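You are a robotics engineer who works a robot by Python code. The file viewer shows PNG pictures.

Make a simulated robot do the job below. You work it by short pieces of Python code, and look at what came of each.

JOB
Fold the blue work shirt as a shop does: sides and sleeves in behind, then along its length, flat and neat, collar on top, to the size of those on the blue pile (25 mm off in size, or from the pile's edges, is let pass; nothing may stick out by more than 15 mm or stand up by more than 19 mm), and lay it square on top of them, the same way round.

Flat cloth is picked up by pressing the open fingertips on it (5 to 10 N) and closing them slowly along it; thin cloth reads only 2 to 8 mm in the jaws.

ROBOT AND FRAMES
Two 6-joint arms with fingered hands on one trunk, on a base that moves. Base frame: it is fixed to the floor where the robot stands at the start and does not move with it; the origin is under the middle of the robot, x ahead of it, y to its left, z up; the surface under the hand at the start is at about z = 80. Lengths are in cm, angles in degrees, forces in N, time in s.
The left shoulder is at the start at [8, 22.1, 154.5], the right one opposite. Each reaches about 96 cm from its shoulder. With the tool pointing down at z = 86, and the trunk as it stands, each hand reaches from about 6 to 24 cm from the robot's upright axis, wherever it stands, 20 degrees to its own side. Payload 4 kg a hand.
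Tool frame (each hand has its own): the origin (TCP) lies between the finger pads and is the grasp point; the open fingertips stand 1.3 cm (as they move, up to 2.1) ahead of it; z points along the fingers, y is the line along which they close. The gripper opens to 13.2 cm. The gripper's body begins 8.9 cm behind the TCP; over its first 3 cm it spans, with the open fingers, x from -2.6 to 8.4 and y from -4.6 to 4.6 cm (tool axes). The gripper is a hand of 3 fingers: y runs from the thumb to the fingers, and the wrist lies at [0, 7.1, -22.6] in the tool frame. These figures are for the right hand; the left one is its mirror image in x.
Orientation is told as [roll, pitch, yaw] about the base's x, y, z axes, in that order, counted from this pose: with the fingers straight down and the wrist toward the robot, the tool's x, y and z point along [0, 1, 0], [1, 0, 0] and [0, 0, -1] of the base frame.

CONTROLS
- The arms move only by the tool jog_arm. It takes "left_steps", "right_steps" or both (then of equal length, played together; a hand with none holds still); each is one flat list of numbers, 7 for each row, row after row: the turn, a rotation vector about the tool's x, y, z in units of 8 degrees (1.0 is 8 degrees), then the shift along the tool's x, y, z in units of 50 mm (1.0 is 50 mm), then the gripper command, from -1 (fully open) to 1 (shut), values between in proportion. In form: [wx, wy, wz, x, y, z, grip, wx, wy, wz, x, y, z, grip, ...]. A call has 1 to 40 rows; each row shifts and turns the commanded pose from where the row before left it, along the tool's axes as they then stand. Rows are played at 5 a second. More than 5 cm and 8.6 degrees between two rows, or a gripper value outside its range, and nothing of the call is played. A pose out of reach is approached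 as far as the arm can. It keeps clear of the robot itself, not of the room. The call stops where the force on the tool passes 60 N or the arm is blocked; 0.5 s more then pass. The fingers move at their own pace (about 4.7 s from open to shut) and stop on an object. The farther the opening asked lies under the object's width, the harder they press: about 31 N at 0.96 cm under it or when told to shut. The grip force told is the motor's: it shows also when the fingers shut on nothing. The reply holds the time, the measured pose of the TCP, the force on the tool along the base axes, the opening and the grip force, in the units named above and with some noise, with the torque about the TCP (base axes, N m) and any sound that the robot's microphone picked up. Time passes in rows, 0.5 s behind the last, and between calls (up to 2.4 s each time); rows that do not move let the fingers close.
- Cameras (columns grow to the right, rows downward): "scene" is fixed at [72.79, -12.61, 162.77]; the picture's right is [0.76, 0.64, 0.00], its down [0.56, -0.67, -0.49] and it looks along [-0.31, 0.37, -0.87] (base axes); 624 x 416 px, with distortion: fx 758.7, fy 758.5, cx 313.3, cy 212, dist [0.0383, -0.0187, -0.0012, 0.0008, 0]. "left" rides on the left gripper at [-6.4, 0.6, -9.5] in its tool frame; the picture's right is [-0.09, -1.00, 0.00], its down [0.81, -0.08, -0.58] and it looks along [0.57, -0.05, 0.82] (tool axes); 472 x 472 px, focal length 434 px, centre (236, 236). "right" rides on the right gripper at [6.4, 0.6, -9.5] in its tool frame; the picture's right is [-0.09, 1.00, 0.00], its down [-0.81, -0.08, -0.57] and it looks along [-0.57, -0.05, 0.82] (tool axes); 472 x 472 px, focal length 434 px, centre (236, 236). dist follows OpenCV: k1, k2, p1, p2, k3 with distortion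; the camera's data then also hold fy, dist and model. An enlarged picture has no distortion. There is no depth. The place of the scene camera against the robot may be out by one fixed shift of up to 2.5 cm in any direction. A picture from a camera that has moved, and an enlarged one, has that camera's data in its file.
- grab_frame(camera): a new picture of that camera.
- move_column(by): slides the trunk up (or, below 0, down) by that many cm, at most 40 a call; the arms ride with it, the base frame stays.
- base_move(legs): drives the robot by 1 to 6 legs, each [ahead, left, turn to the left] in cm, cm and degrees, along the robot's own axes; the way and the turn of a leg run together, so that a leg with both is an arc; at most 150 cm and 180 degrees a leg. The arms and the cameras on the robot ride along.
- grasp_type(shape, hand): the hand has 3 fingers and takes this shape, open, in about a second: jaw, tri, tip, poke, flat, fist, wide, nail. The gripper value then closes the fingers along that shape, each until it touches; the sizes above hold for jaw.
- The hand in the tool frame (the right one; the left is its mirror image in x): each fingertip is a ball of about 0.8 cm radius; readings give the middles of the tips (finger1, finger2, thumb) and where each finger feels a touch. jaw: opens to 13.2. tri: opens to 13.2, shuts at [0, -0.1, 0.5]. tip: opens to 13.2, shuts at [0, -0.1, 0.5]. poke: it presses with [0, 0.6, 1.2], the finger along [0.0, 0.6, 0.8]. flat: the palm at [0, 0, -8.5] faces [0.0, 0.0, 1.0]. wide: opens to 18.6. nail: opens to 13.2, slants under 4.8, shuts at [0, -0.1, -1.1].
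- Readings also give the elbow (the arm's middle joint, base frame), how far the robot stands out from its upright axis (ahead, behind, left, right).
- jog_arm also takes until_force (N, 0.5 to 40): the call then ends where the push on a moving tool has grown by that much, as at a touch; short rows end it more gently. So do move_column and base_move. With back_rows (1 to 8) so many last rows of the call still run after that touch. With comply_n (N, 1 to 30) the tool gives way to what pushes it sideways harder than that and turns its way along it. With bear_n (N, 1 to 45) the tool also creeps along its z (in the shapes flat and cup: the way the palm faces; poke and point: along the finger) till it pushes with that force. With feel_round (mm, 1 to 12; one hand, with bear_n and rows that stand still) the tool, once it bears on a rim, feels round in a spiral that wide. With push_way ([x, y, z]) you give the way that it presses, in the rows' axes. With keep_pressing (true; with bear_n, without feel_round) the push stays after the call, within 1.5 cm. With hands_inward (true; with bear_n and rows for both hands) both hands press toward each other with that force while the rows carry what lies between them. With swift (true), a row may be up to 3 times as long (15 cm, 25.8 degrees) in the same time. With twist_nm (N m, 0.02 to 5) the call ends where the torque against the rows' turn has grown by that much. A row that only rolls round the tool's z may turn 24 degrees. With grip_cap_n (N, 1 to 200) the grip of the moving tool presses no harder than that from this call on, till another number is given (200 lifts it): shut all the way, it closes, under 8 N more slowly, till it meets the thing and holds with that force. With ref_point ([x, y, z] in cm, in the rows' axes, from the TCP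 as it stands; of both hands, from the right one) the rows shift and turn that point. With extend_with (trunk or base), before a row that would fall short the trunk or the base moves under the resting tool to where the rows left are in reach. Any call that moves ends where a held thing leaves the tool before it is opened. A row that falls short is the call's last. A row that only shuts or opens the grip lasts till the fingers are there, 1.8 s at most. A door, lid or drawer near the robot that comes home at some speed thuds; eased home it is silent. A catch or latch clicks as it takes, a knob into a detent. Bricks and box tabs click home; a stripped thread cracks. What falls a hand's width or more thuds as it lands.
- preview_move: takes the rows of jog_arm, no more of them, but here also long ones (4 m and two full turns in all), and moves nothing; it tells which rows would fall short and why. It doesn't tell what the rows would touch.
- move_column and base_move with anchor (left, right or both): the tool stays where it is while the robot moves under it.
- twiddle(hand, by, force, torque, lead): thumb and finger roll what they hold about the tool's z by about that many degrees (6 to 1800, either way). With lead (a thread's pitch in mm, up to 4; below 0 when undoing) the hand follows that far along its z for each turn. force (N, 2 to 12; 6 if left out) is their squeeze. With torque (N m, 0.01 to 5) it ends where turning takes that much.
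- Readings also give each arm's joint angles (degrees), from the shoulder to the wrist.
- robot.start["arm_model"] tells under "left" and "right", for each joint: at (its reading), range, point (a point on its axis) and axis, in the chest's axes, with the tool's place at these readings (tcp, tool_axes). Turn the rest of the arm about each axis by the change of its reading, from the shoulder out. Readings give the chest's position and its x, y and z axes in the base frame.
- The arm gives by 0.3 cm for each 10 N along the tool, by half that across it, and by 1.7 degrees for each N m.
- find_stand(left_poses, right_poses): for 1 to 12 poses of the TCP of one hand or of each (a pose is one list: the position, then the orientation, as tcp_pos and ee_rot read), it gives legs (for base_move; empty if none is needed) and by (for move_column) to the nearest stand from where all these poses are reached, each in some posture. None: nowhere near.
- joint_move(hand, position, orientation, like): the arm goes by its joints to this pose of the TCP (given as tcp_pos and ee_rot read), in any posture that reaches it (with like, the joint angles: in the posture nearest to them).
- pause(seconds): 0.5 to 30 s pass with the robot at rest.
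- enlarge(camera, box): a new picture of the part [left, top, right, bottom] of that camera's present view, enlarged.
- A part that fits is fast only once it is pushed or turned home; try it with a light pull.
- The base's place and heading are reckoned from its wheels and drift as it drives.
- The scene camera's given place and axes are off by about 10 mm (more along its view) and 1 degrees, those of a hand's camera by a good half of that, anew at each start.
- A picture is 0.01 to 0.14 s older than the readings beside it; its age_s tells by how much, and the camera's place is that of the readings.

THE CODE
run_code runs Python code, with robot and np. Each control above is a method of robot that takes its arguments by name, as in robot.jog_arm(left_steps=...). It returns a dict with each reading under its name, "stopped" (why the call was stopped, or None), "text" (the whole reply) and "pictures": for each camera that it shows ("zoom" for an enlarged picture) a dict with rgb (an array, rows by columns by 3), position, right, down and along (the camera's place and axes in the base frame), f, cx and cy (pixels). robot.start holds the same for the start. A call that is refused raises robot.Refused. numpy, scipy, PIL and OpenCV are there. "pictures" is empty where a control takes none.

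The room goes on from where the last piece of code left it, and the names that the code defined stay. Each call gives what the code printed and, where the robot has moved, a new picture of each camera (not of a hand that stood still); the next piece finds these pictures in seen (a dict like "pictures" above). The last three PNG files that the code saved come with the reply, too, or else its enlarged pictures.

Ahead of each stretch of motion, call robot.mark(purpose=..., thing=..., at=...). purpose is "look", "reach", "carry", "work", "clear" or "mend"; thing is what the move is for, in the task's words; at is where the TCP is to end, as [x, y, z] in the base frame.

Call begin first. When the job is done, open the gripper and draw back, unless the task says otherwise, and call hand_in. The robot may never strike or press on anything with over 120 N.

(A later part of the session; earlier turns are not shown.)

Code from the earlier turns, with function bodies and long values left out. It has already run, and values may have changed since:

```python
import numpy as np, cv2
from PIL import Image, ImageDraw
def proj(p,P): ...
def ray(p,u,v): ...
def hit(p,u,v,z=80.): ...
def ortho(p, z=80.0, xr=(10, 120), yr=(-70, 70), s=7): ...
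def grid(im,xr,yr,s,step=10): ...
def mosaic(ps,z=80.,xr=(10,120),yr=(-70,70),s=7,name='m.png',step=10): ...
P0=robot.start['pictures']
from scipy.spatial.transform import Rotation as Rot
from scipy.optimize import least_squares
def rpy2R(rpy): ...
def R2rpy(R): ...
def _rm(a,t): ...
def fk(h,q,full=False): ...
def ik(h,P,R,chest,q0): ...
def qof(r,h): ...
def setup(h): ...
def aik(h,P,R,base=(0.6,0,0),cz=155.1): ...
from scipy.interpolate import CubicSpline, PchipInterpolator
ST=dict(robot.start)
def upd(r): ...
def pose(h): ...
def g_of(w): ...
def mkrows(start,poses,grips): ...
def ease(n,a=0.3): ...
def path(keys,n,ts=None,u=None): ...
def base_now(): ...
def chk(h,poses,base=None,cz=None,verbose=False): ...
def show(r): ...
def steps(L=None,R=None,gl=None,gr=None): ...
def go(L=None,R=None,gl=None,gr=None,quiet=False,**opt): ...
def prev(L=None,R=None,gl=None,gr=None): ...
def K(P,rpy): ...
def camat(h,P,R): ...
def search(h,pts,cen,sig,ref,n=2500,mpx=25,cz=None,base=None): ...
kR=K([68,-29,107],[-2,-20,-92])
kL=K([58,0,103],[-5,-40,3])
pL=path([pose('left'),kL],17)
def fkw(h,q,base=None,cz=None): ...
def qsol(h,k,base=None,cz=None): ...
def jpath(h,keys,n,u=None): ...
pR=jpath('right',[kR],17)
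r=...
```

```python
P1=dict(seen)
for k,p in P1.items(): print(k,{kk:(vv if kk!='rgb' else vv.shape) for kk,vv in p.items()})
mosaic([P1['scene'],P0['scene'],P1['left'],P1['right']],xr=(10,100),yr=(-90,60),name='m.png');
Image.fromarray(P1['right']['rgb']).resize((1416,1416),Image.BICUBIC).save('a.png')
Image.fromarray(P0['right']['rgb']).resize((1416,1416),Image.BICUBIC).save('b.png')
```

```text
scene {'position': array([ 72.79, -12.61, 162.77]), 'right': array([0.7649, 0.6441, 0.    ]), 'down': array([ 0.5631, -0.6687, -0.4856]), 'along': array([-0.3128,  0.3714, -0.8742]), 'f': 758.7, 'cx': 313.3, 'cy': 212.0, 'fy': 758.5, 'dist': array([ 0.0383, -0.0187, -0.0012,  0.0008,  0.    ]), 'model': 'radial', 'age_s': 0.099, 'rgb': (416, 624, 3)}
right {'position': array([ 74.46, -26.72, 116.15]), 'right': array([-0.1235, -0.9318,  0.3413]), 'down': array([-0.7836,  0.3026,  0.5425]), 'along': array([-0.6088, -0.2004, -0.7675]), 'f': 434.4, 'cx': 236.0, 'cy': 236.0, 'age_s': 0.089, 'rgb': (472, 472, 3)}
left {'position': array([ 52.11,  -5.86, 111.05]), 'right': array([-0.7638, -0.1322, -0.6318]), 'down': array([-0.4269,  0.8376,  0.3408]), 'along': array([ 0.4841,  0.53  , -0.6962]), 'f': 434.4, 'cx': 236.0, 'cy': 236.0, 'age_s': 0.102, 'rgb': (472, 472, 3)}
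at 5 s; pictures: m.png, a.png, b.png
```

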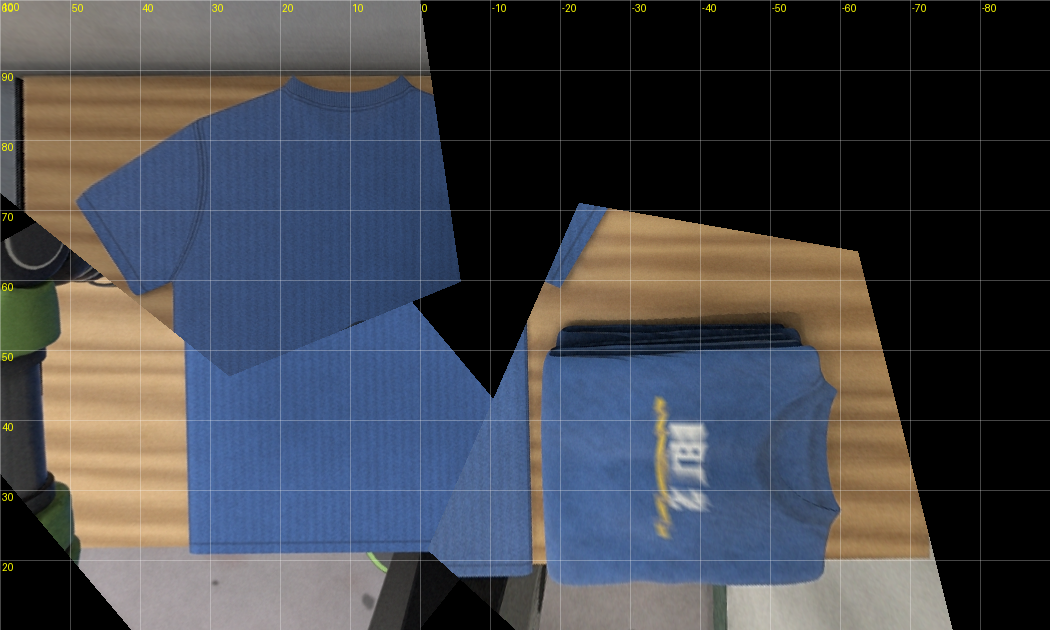

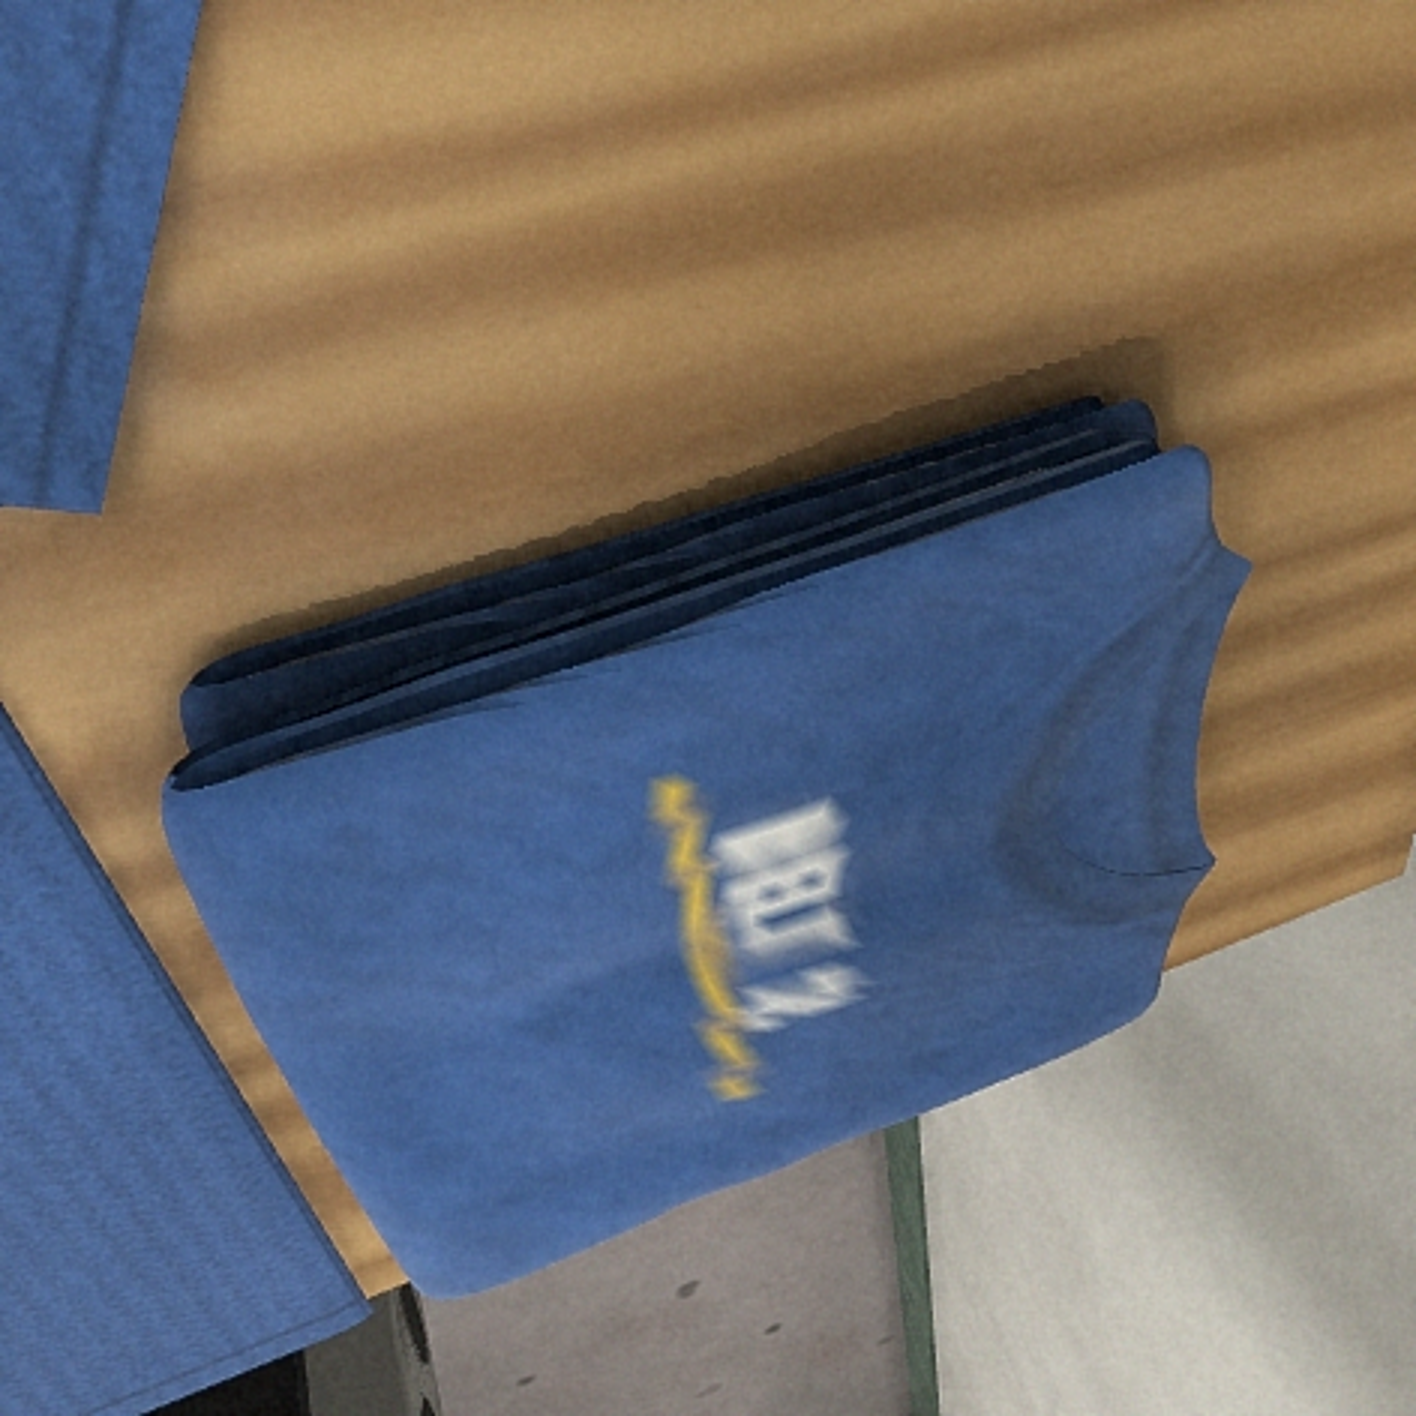

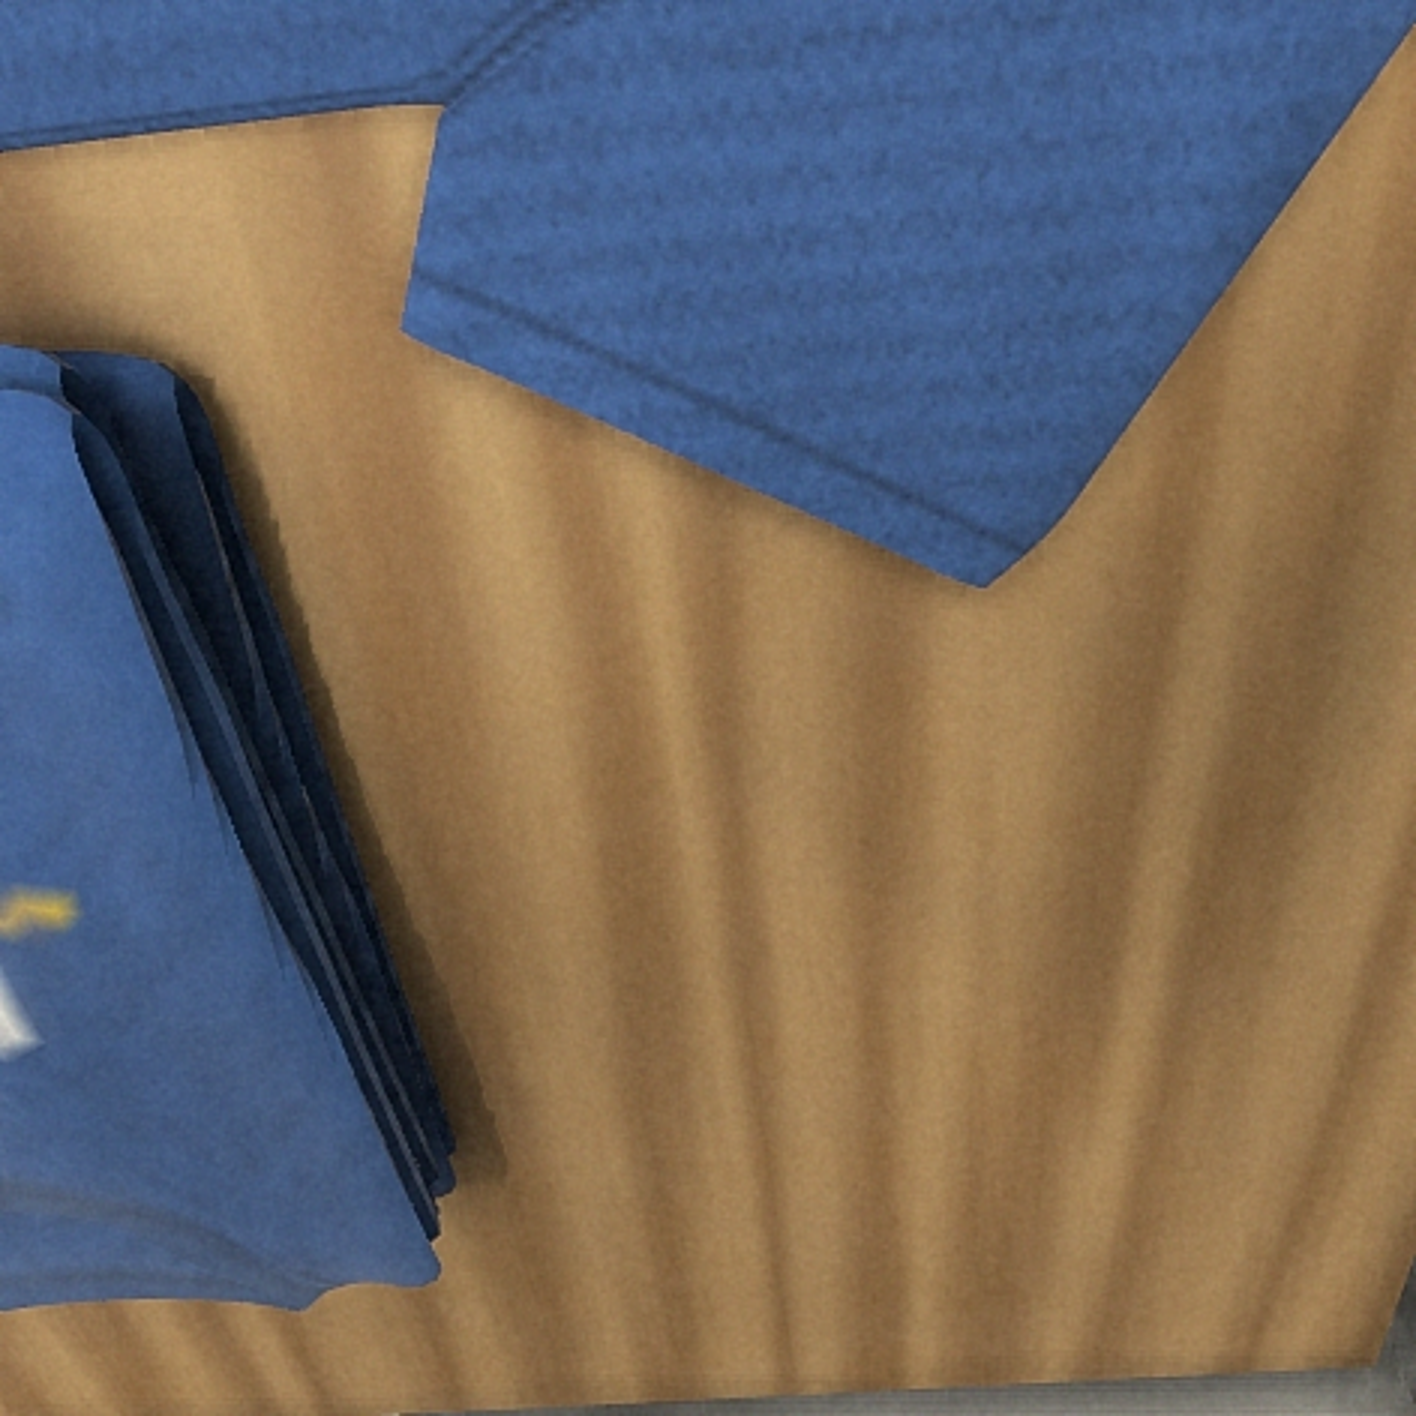

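```python
def tri(obs):
    A=np.zeros((3,3));b=np.zeros(3)
    for p,(u,v) in obs:
        d=ray(p,u,v);M=np.eye(3)-np.outer(d,d);A+=M;b+=M@p['position']
    X=np.linalg.solve(A,b)
    return X,[np.round(proj(p,X)-uv,1).tolist() for p,uv in obs]
t3=lambda u,v:np.array([(u+.5)/3-.5,(v+.5)/3-.5])
for n,a,b in (('sleeve',(402,329),(102,513)),('collarfar',(303,1309),(1251,568)),('sh',(436,1279),(1200,450)),('logo',(72,912),(672,780)),('foldcorner',(75,415),(175,790))):
    X,e=tri([(P0['right'],t3(*a)),(P1['right'],t3(*b))]);print(n,np.round(X,2),e)
Image.fromarray(P1['left']['rgb']).resize((1416,1416),Image.BICUBIC).save('a.png')
Image.fromarray(P0['left']['rgb']).resize((1416,1416),Image.BICUBIC).save('b.png')
Image.fromarray(P1['scene']['rgb']).resize((1872,1248),Image.BICUBIC).save('c.png')
```

```text
sleeve [ 58.36 -19.76  78.81] [[0.5, -0.2], [0.3, 0.4]]
collarfar [ 46.44 -57.    82.7 ] [[-0.6, 0.5], [-0.3, -0.6]]
sh [ 53.02 -52.95  84.15] [[0.2, -0.2], [0.1, 0.3]]
logo [ 46.98 -33.39  84.58] [[1.0, -0.7], [0.4, 0.9]]
foldcorner [ 52.12 -19.36  84.02] [[0.2, -0.1], [0.1, 0.2]]
at 5 s; pictures: a.png, b.png, c.png
```

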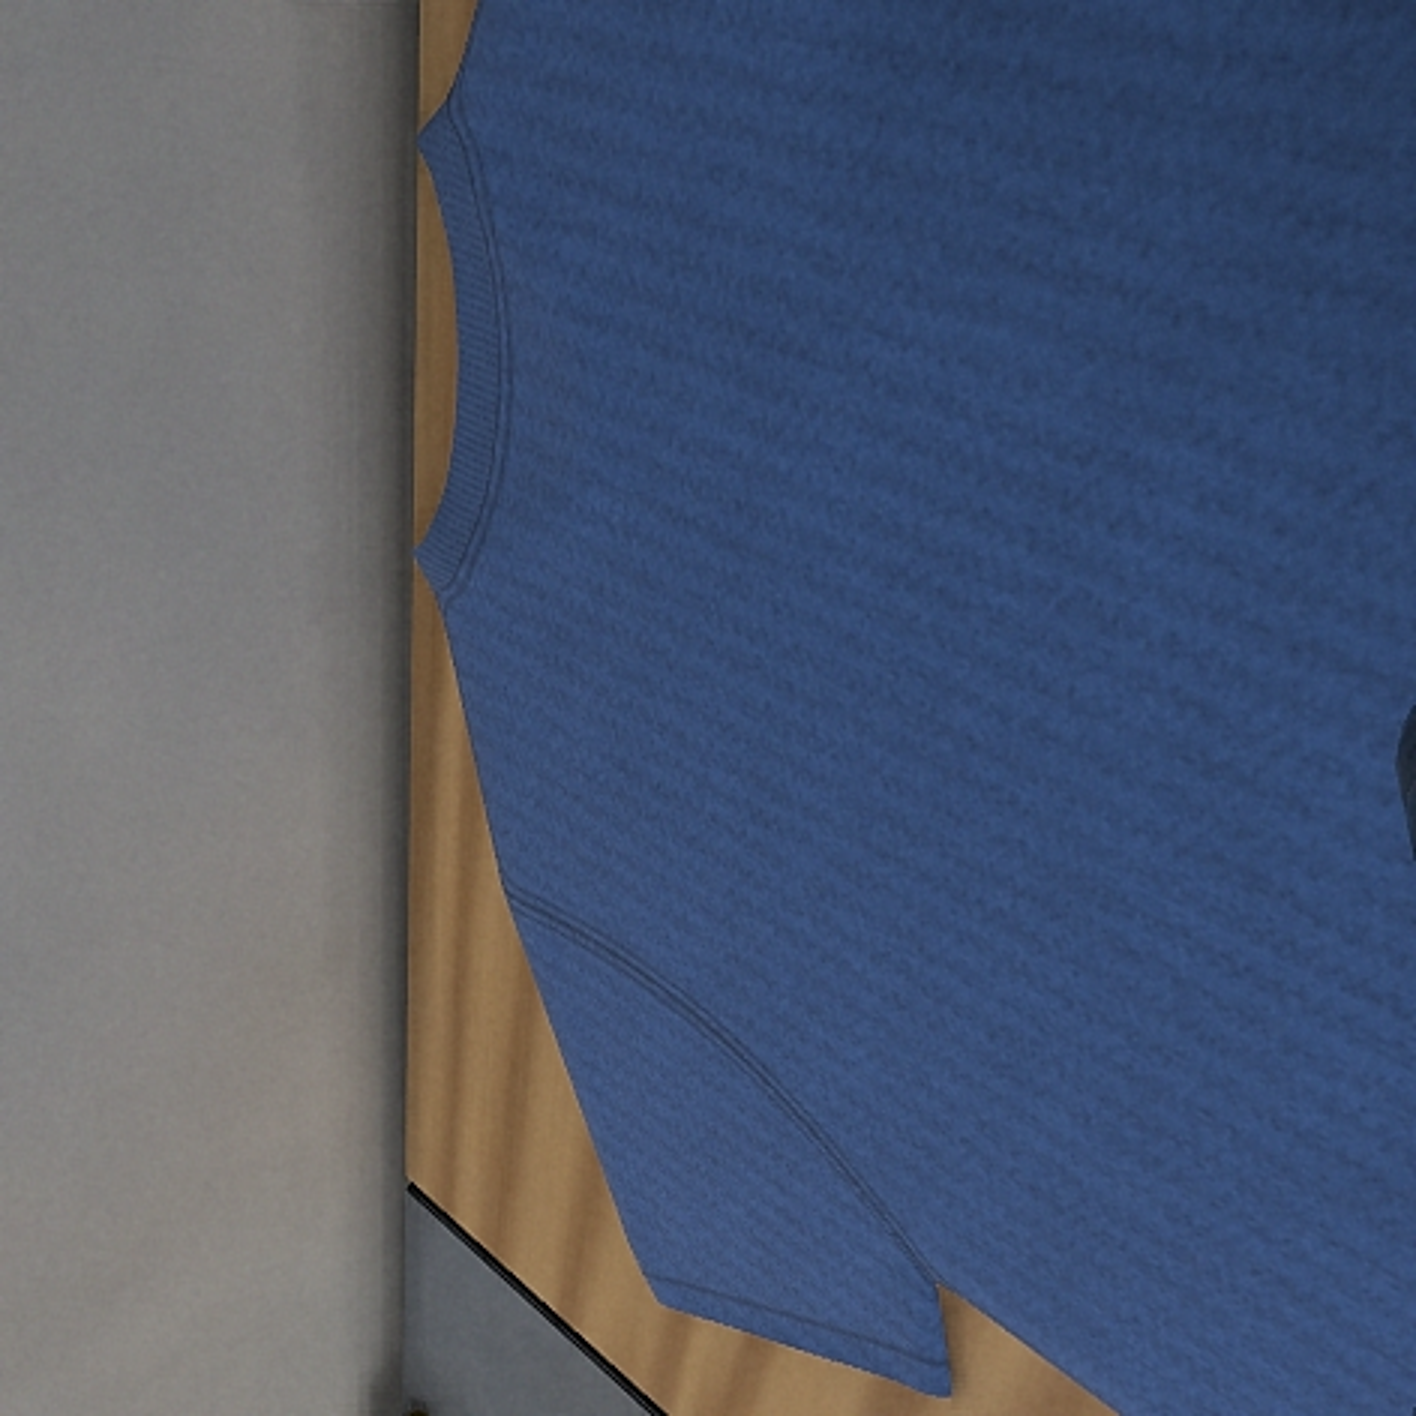

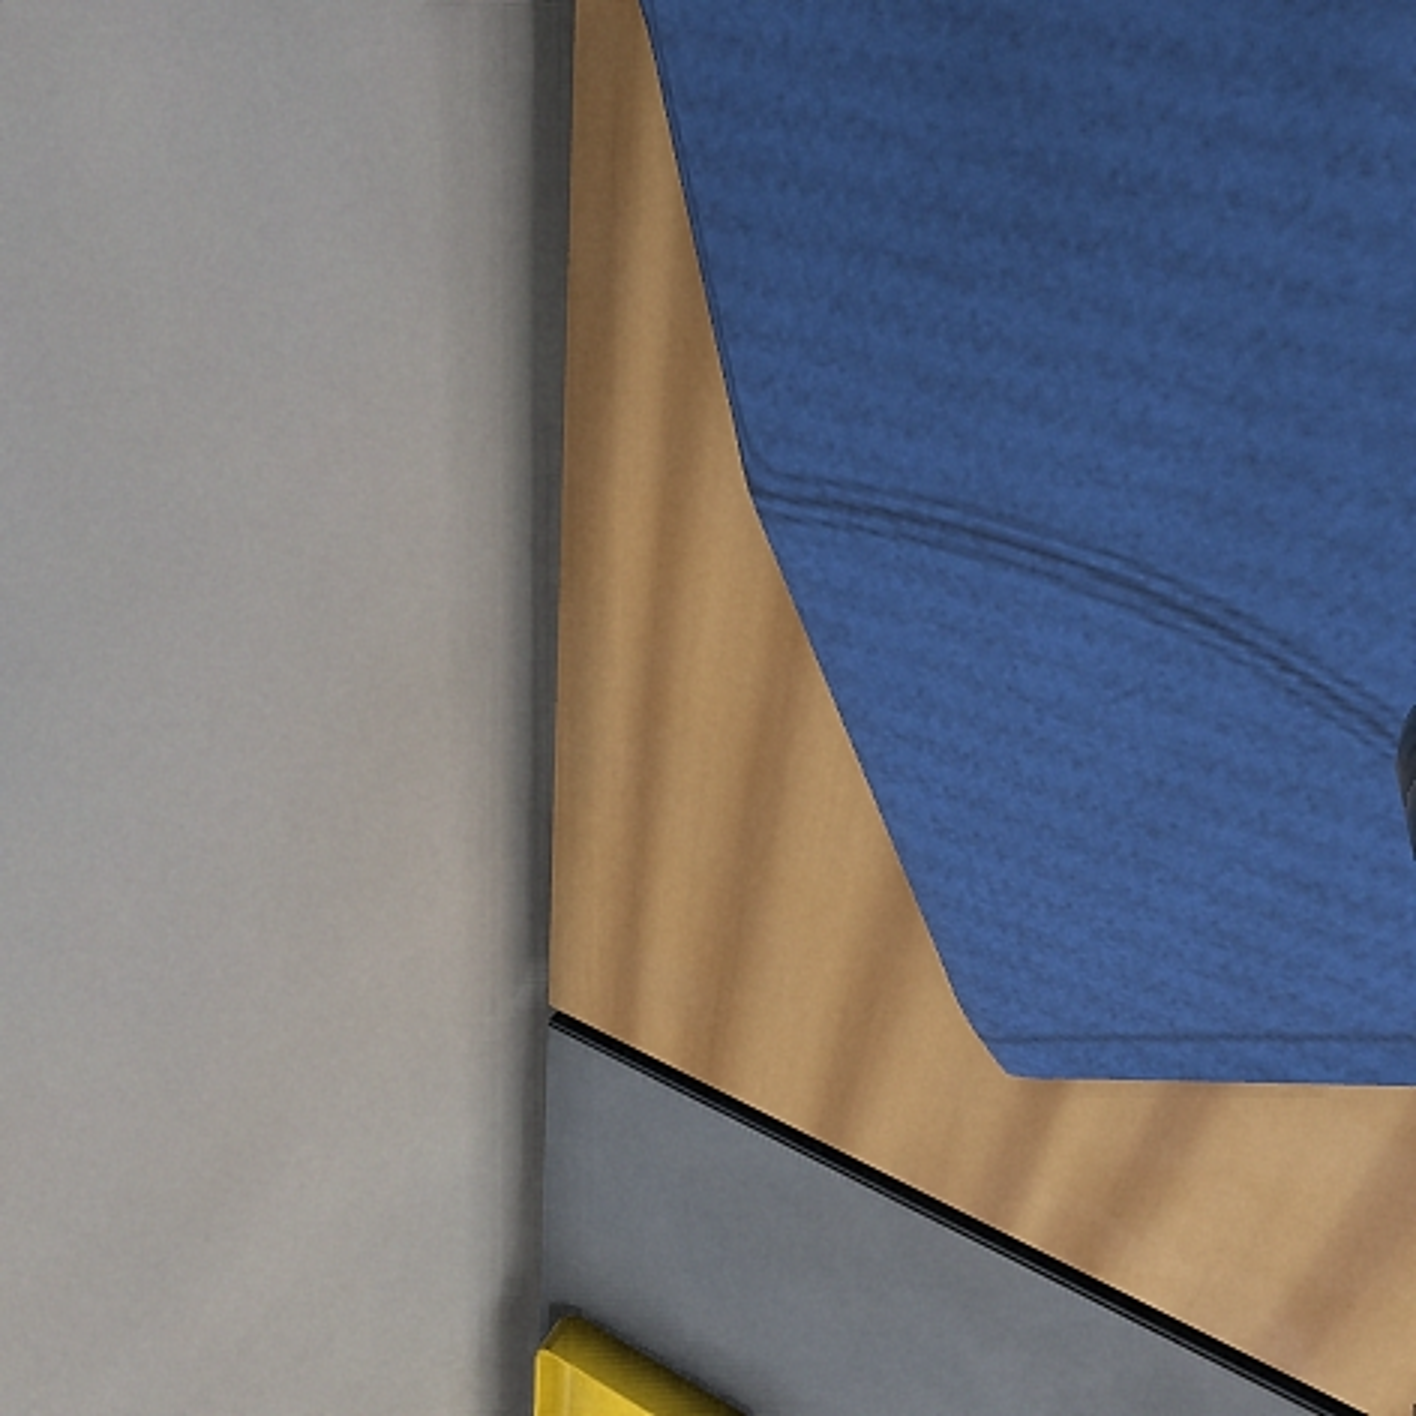

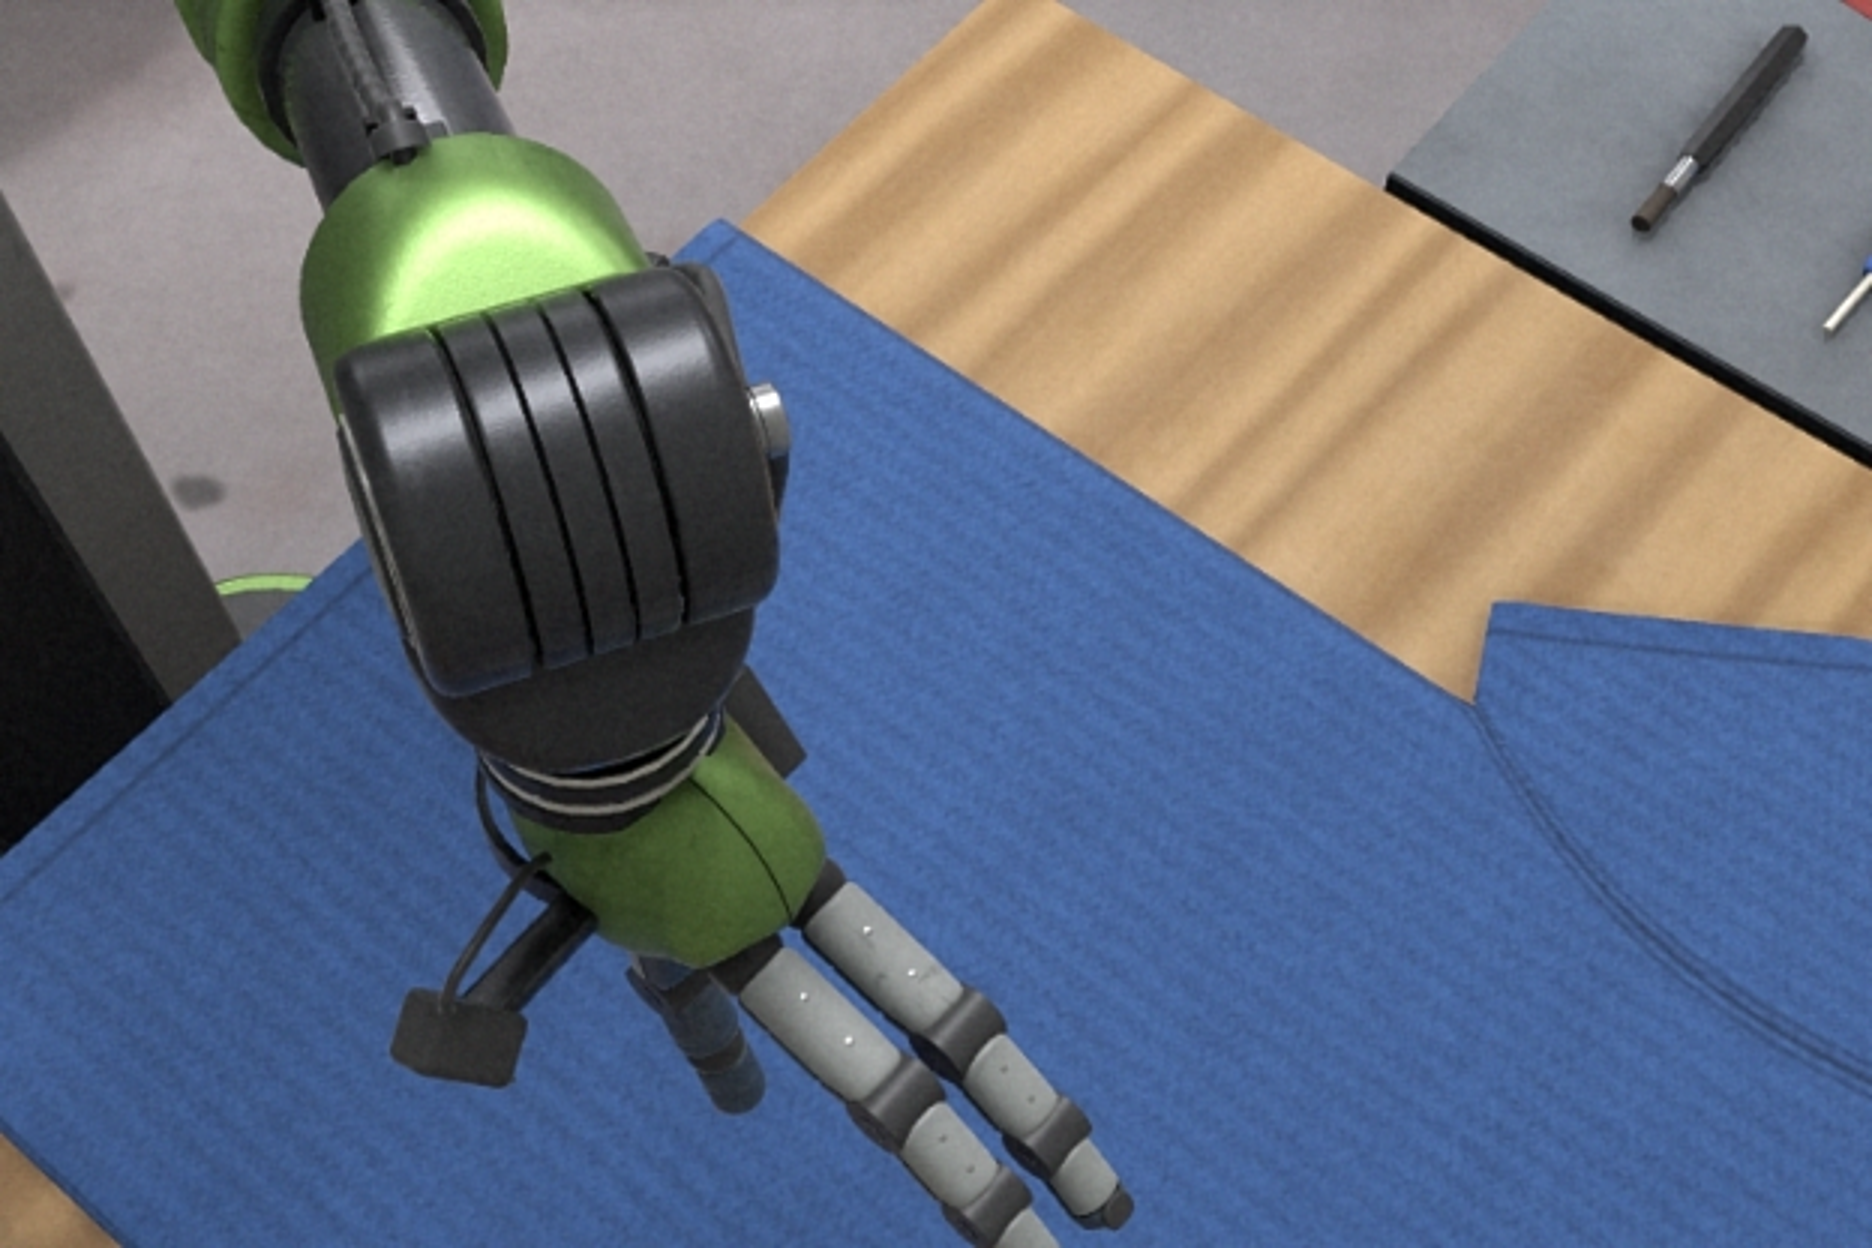

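```python
CAL={k:np.zeros(6) for k in('scene','left','right')}
def cor(p,name,c=None,off=None):
    c=CAL[name] if c is None else c
    q=dict(p); A=np.stack([p['right'],p['down'],p['along']],1)
    A2=A@Rot.from_rotvec(c[3:],degrees=True).as_matrix()
    q['position']=p['position']+A@c[:3]+(0 if off is None else np.asarray(off)); q['right'],q['down'],q['along']=A2.T
    return q
OBS=[] # (pic, cam, name, uv)
def ob(p,cam,d,sc=3):
    for n,uv in d: OBS.append((p,cam,n,(np.array(uv,float)+.5)/sc-.5))
ob(P1['left'],'left',[('colR',(417,145)),('colL',(413,553)),('shL',(503,887)),('tipL',(662,1303)),('lowL',(950,1397)),('armL',(937,1284)),('T_farleft',(406,1179)),('E_far',(420,0)),('E_far',(411,800)),('S_L',(1117,1414))])
ob(P0['left'],'left',[('shL',(749,490)),('tipL',(1010,1076)),('T_farleft',(549,1005)),('E_far',(576,0)),('E_left',(1400,1410))])
ob(P1['scene'],'scene',[('hemL',(720,218)),('armL',(1475,704)),('lowL',(1493,603)),('S_R',(0,1133)),('S_R',(120,1246)),('E_near',(745,228)),('E_near',(988,0)),('E_left',(1060,0)),('E_left',(1387,190)),('E_left',(1870,466))])
ob(P0['right'],'right',[('armR',(441,106)),('lowR',(402,329)),('tipR',(985,588)),('S_R',(0,153)),('E_right',(400,1414)),('T_farright',(1375,1365)),('E_far',(1414,1250)),('P_col',(303,1309)),('P_sh',(436,1279)),('P_logo',(72,912))])
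ob(P1['right'],'right',[('lowR',(102,513)),('hemR',(371,1308)),('S_R',(0,704)),('S_R',(200,1025)),('E_near',(380,1293)),('E_near',(1165,970)),('T_nearright',(1403,874)),('E_right',(1415,835)),('P_col',(1251,568)),('P_sh',(1200,450)),('P_logo',(672,780))])
def BA(zt0=80.,zsig=0.6,verbose=True):
    global PT,TAB
    names=sorted({o[2] for o in OBS if o[2][:2] not in('E_','S_','T_')})
    X0=[]
    for n in names:
        o=[o for o in OBS if o[2]==n][0]; X0.append(hit(o[0],*o[3],84 if n[:2]=='P_' else 80.2))
    x0=np.r_[np.zeros(18),[80,20.5,89.5,56.5,-73,0],np.ravel(X0)]
    def f(x):
        C=dict(zip(('scene','left','right'),x[:18].reshape(3,6))); zt,xn,xf,yl,yr,th=x[18:24]
        X=dict(zip(names,x[24:].reshape(-1,3))); Rt=Rot.from_euler('z',th,degrees=True).as_matrix()
        r=[]
        for p,cam,n,uv in OBS:
            q=cor(p,cam,C[cam])
            if n[:2]=='T_':
                P={'T_farleft':[xf,yl,zt],'T_farright':[xf,yr,zt],'T_nearright':[xn,yr,zt],'T_nearleft':[xn,yl,zt]}[n]
                r+=list((proj(q,Rt@np.array(P))-uv)/0.8)
            elif n[:2] in('E_','S_'):
                if n[:2]=='E_':
                    a,b={'E_far':([xf,yl,zt],[xf,yr,zt]),'E_near':([xn,yl,zt],[xn,yr,zt]),'E_left':([xn,yl,zt],[xf,yl,zt]),'E_right':([xn,yr,zt],[xf,yr,zt])}[n]; a=Rt@np.array(a);b=Rt@np.array(b); sg=0.8
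                else: a,b=X['hem'+n[2]],X['arm'+n[2]]; sg=2.0
                nrm=np.cross(a-q['position'],b-q['position']);nrm/=np.linalg.norm(nrm)
                r.append(ray(q,*uv)@nrm*q['f']/sg)
            else: r+=list((proj(q,X[n])-uv)/(1.5 if n[:2]=='P_' else 0.7))
        for n in names:
            if n[:2] not in('P_','X_'): r.append((X[n][2]-zt-0.25)/(0.3 if n[:3]=='hem' else 0.1))
        r+=list(C['scene']/np.array([1.4,1.4,1.8,.7,.7,.7]))
        for h in('left','right'): r+=list(C[h]/np.array([.35,.35,.45,.4,.4,.4]))
        r.append((zt-zt0)/zsig); r.append(th/1.0)
        # symmetry
        for a,b in(('arm','hem'),('low','arm'),('tip','low'),('tip','arm'),('col','arm'),('col','tip')):
            r.append((np.linalg.norm(X[a+'L']-X[b+'L'])-np.linalg.norm(X[a+'R']-X[b+'R']))/0.3)
        return np.array(r)
    s=least_squares(f,x0)
    x=s.x
    for k,c in zip(('scene','left','right'),x[:18].reshape(3,6)): CAL[k]=c
    PT=dict(zip(names,x[24:].reshape(-1,3))); TAB=x[18:24]
    if verbose:
        print('cost',s.cost,len(s.fun)-len(x),'max',np.abs(s.fun).max()); print({k:np.round(v,2).tolist() for k,v in CAL.items()}); print('table',np.round(TAB,2))
        for n in names: print(n,np.round(PT[n],2))
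BA()
C=lambda P,k:cor(P[k],k)
mosaic([C(P1,'scene'),C(P0,'left'),C(P1,'left'),C(P1,'right'),C(P0,'right')],z=TAB[0]+.2,xr=(10,100),yr=(-80,60),s=8,name='m.png');
mosaic([C(P1,'right')],z=84.8,xr=(15,60),yr=(-65,-10),s=18,name='a.png',step=5);
```

```text
cost 20.384758862643736 43 max 2.711098548122484
{'scene': [-0.13, -2.17, -0.43, 0.09, -0.85, 0.2], 'left': [-0.28, 0.17, -0.24, 0.02, 0.56, -0.24], 'right': [-0.04, 0.22, 1.06, -0.24, -0.51, 0.08]}
table [ 80.09  19.53  89.12  54.65 -71.27   1.03]
P_col [ 47.21 -54.73  84.05]
P_logo [ 47.72 -32.72  85.68]
P_sh [ 53.36 -51.04  85.33]
armL [59.33 35.14 80.35]
armR [ 60.5  -15.23  80.35]
colL [88.49 18.04 80.35]
colR [88.87  2.9  80.31]
hemL [17.86 33.97 80.37]
hemR [ 19.06 -15.67  80.2 ]
lowL [57.29 39.7  80.47]
lowR [ 58.54 -19.92  80.34]
shL [82.3  31.48 80.3 ]
tipL [70.48 48.59 80.29]
tipR [ 72.34 -28.26  80.35]
at 5 s; pictures: m.png, a.png
```

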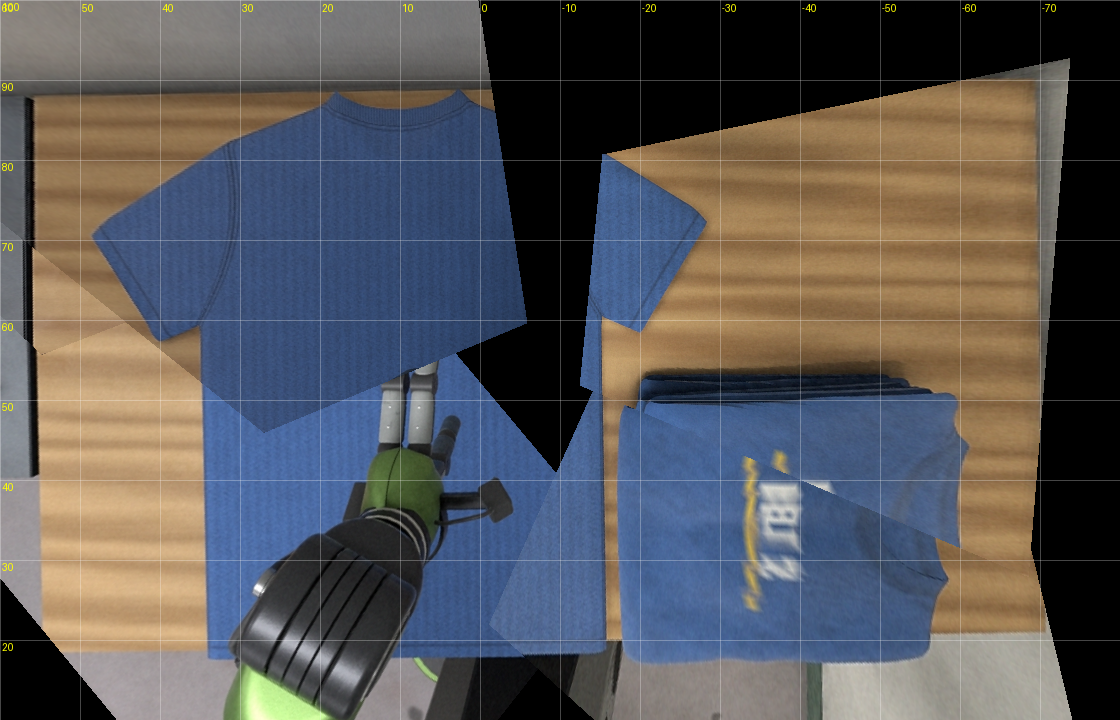

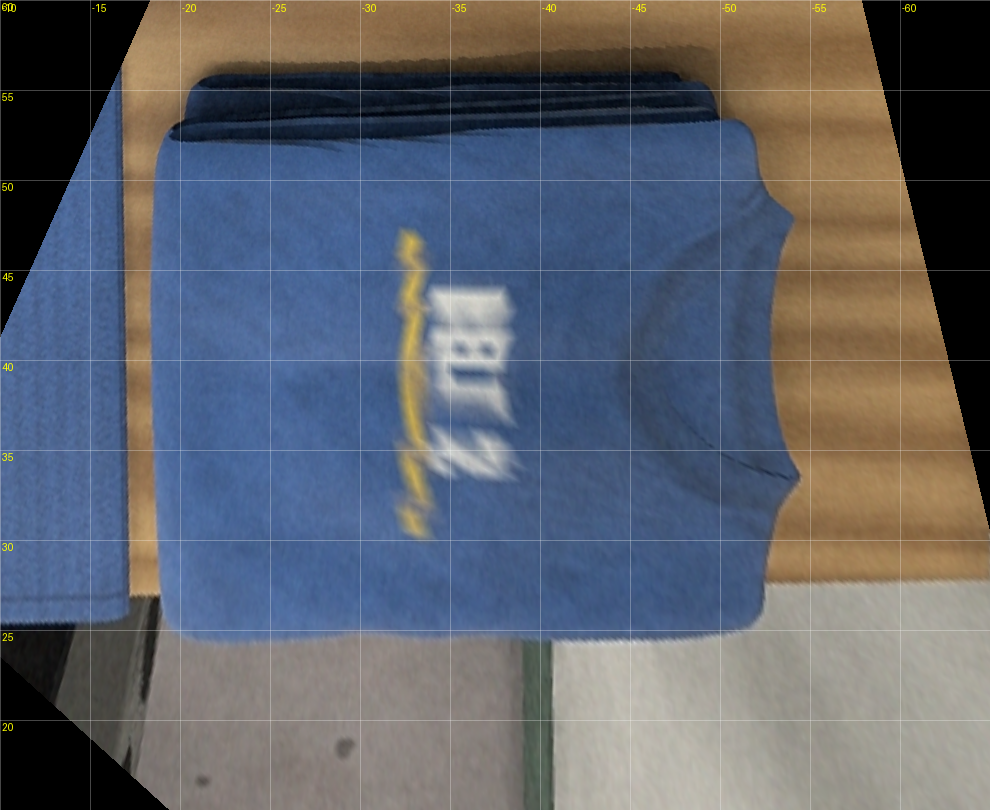

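```python
def vline(p,uv,xs=(0,5,10,15)):
    d=ray(p,*t3(*uv)); return [(x,round(p['position'][1]+(x-p['position'][0])*d[1]/d[0],1),round(p['position'][2]+(x-p['position'][0])*d[2]/d[0])) for x in xs]
for uv in((0,190),(243,640),(0,435),(170,705)): print('scene',vline(C(P1,'scene'),uv))
for uv in((305,1360),(307,1414),(392,1300),(405,1414),(412,1285),(440,1414)): print('right',vline(C(P1,'right'),uv))
e=robot.enlarge(camera='right',box=[40,372,200,472]); Image.fromarray(e['pictures']['zoom']['rgb']).resize((944,944)).save('a.png')
```

```text
scene [(0, np.float64(10.4), 90), (5, np.float64(8.9), 95), (10, np.float64(7.4), 101), (15, np.float64(5.9), 106)]
scene [(0, np.float64(9.7), 52), (5, np.float64(8.2), 60), (10, np.float64(6.7), 68), (15, np.float64(5.3), 76)]
scene [(0, np.float64(4.8), 78), (5, np.float64(3.7), 84), (10, np.float64(2.6), 90), (15, np.float64(1.4), 96)]
scene [(0, np.float64(4.4), 52), (5, np.float64(3.3), 60), (10, np.float64(2.2), 68), (15, np.float64(1.1), 76)]
right [(0, np.float64(-7.6), 69), (5, np.float64(-8.9), 73), (10, np.float64(-10.2), 76), (15, np.float64(-11.5), 79)]
right [(0, np.float64(-7.4), 73), (5, np.float64(-8.7), 76), (10, np.float64(-10.0), 78), (15, np.float64(-11.4), 81)]
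right [(0, np.float64(-13.1), 68), (5, np.float64(-14.0), 71), (10, np.float64(-14.9), 74), (15, np.float64(-15.9), 78)]
right [(0, np.float64(-12.8), 75), (5, np.float64(-13.7), 78), (10, np.float64(-14.7), 80), (15, np.float64(-15.6), 83)]
right [(0, np.float64(-14.4), 67), (5, np.float64(-15.2), 71), (10, np.float64(-16.1), 74), (15, np.float64(-16.9), 77)]
right [(0, np.float64(-14.6), 76), (5, np.float64(-15.5), 78), (10, np.float64(-16.3), 81), (15, np.float64(-17.1), 84)]
at 5 s; pictures: a.png
```

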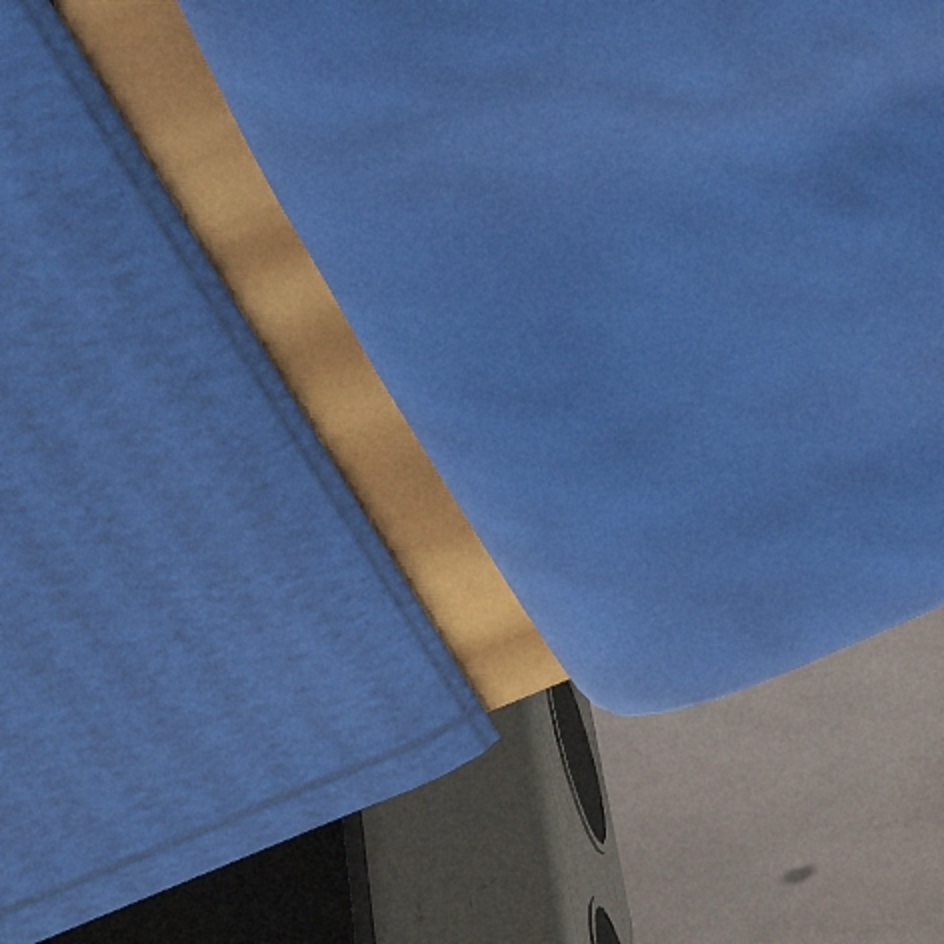

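```python
def arc(x,y0,yf,n=7,z0=81.5,f=1.0):
    r=yf-y0; return [np.array([x,yf-r*np.cos(a),z0+abs(r)*f*np.sin(a)]) for a in np.linspace(0,np.pi,n)]
def bestyaw(h,P,yaws,base,cz,tilts=(0,)):
    return max(chk(h,[K(P,[0,t,y])],base,cz)[0] for y in yaws for t in tilts)
res=[]
for bx in(0.6,5,9,13):
  for by in(-10,-5,0,5):
    for cz in(130,134,138,142,146):
        b=(bx,by,0)
        m1=chk('left',[K(p,[0,0,90]) for p in arc(22,-12,-4.8,5)],b,cz)
        m2=chk('right',[K(p,[0,0,-90]) for p in arc(70.5,-24.5,-3.9,7,f=.9)],b,cz)
        res.append((min(m1.min(),m2.min()),b,cz,np.round(m1),np.round(m2)))
res.sort(key=lambda t:-t[0])
for r_ in res[:12]: print(r_)
```

```text
(np.float64(4.008875220769212), (9, 0, 0), 138, array([ 5.,  4.,  7.,  8., 15.]), array([16.,  6.,  4.,  9., 20., 35., 19.]))
(np.float64(3.2310423613414514), (9, 5, 0), 142, array([ 4.,  3.,  5., 10., 14.]), array([20.,  8.,  5.,  9., 20., 35., 20.]))
(np.float64(0.8859344605517094), (9, 5, 0), 138, array([ 3.,  2.,  4.,  8., 12.]), array([14.,  4.,  1.,  5., 15., 30., 34.]))
(np.float64(0.5223966910995728), (5, 5, 0), 134, array([ 8.,  8., 10.,  9., 14.]), array([13.,  3.,  1.,  5., 14., 28., 25.]))
(np.float64(0.1317026986315426), (9, 0, 0), 134, array([4., 3., 4., 2., 8.]), array([11.,  2.,  0.,  5., 15., 30., 32.]))
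(np.float64(-2.9049781095852865), (9, 5, 0), 134, array([ 2.,  1.,  3.,  7., 11.]), array([ 9., -0., -3.,  1., 11., 25., 39.]))
(np.float64(-2.93184371568951), (5, 5, 0), 130, array([7., 6., 8., 4., 8.]), array([ 8., -1., -3.,  1., 11., 24., 35.]))
(np.float64(-3.3141333511863422), (13, -5, 0), 138, array([-3., -3., -2.,  3.,  8.]), array([16.,  7.,  5., 10., 21., 37., 24.]))
(np.float64(-4.034726346668776), (13, 0, 0), 142, array([-4., -4., -3., -1.,  2.]), array([18.,  8.,  6., 10., 22., 37., 27.]))
(np.float64(-4.408463840553054), (13, 0, 0), 138, array([-4., -4., -4., -1.,  1.]), array([13.,  4.,  1.,  6., 17., 32., 39.]))
(np.float64(-4.445968226260902), (13, 5, 0), 146, array([-4., -4., -4., -2., -1.]), array([21., 10.,  7., 11., 22., 37., 26.]))
(np.float64(-4.769489591945728), (13, 0, 0), 134, array([-5., -5., -4., -2.,  0.]), array([ 8., -1., -3.,  2., 13., 27., 42.]))
at 5 s; pictures: none, as the robot has not moved
```

```python
def Rx(a): return Rot.from_euler('x',a,degrees=True).as_matrix()
def Ry(a): return Rot.from_euler('y',a,degrees=True).as_matrix()
def Rz(a): return Rot.from_euler('z',a,degrees=True).as_matrix()
chk('left',[K(p,[0,0,90]) for p in arc(22,-12,-4.8,5)],(9,0,0),138,verbose=True)
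res=[]
for bx in(4,6,8,10):
  for by in(-4,0,4,8):
    for cz in(134,138,142):
        b=(bx,by,0); bb=[]
        for h,A,yaws in(('left',arc(22,-12,-4.8,5),(75,90,105)),('right',arc(70.5,-24.5,-3.9,7,f=.9),(-90,-105))):
            o=[]
            for yw in yaws:
                for tl in((0,-15,15) if h=='left' else (-18,)):
                    m=chk(h,[(p,Rx(tl*np.sin(np.pi*i/(len(A)-1))**.5 if 0<i<len(A)-1 else 0)@rpy2R([0,0,yw])) for i,p in enumerate(A)],b,cz)
                    o.append((round(m.min(),1),yw,tl))
            bb.append(max(o))
        res.append((min(bb[0][0],bb[1][0]),b,cz,bb))
res.sort(key=lambda t:-t[0])
for r_ in res[:12]: print(r_)
```

```text
[ 22.  -12.   81.5] [ 0.  0. 90.] [-78. -16. 118.   9. -63. 167.] 4.8
[22.  -9.9 86.6] [ 0.  0. 90.] [-77. -18. 128.   9. -71. 168.] 4.5
[22.  -4.8 88.7] [ 0.  0. 90.] [-74. -25. 137.  11. -73. 165.] 7.2
[22.   0.3 86.6] [ 0.  0. 90.] [-69. -35. 139.  15. -66. 158.] 8.1
[22.   2.4 81.5] [ 0.  0. 90.] [-66. -39. 132.  18. -57. 151.] 14.9
(np.float64(13.0), (6, 8, 0), 142, [(np.float64(24.1), 75, 0), (np.float64(13.0), -105, -18)])
(np.float64(12.9), (10, 0, 0), 142, [(np.float64(16.6), 75, 15), (np.float64(12.9), -105, -18)])
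(np.float64(12.8), (8, 4, 0), 142, [(np.float64(19.1), 75, 0), (np.float64(12.8), -105, -18)])
(np.float64(11.2), (8, 8, 0), 142, [(np.float64(22.1), 75, 0), (np.float64(11.2), -105, -18)])
(np.float64(11.1), (10, 4, 0), 142, [(np.float64(18.4), 75, 0), (np.float64(11.1), -105, -18)])
(np.float64(10.0), (4, 8, 0), 138, [(np.float64(19.3), 75, 0), (np.float64(10.0), -105, -18)])
(np.float64(9.5), (10, 8, 0), 142, [(np.float64(21.0), 75, -15), (np.float64(9.5), -105, -18)])
(np.float64(9.4), (6, 4, 0), 138, [(np.float64(17.8), 75, 15), (np.float64(9.4), -105, -18)])
(np.float64(9.3), (8, 0, 0), 138, [(np.float64(12.7), 75, 15), (np.float64(9.3), -105, -18)])
(np.float64(8.4), (4, 0, 0), 134, [(np.float64(9.2), 75, 15), (np.float64(8.4), -105, -18)])
(np.float64(8.1), (10, -4, 0), 138, [(np.float64(8.1), 75, 15), (np.float64(9.6), -105, -18)])
(np.float64(7.9), (6, 8, 0), 138, [(np.float64(18.2), 75, 0), (np.float64(7.9), -105, -18)])
at 5 s; pictures: none, as the robot has not moved
```

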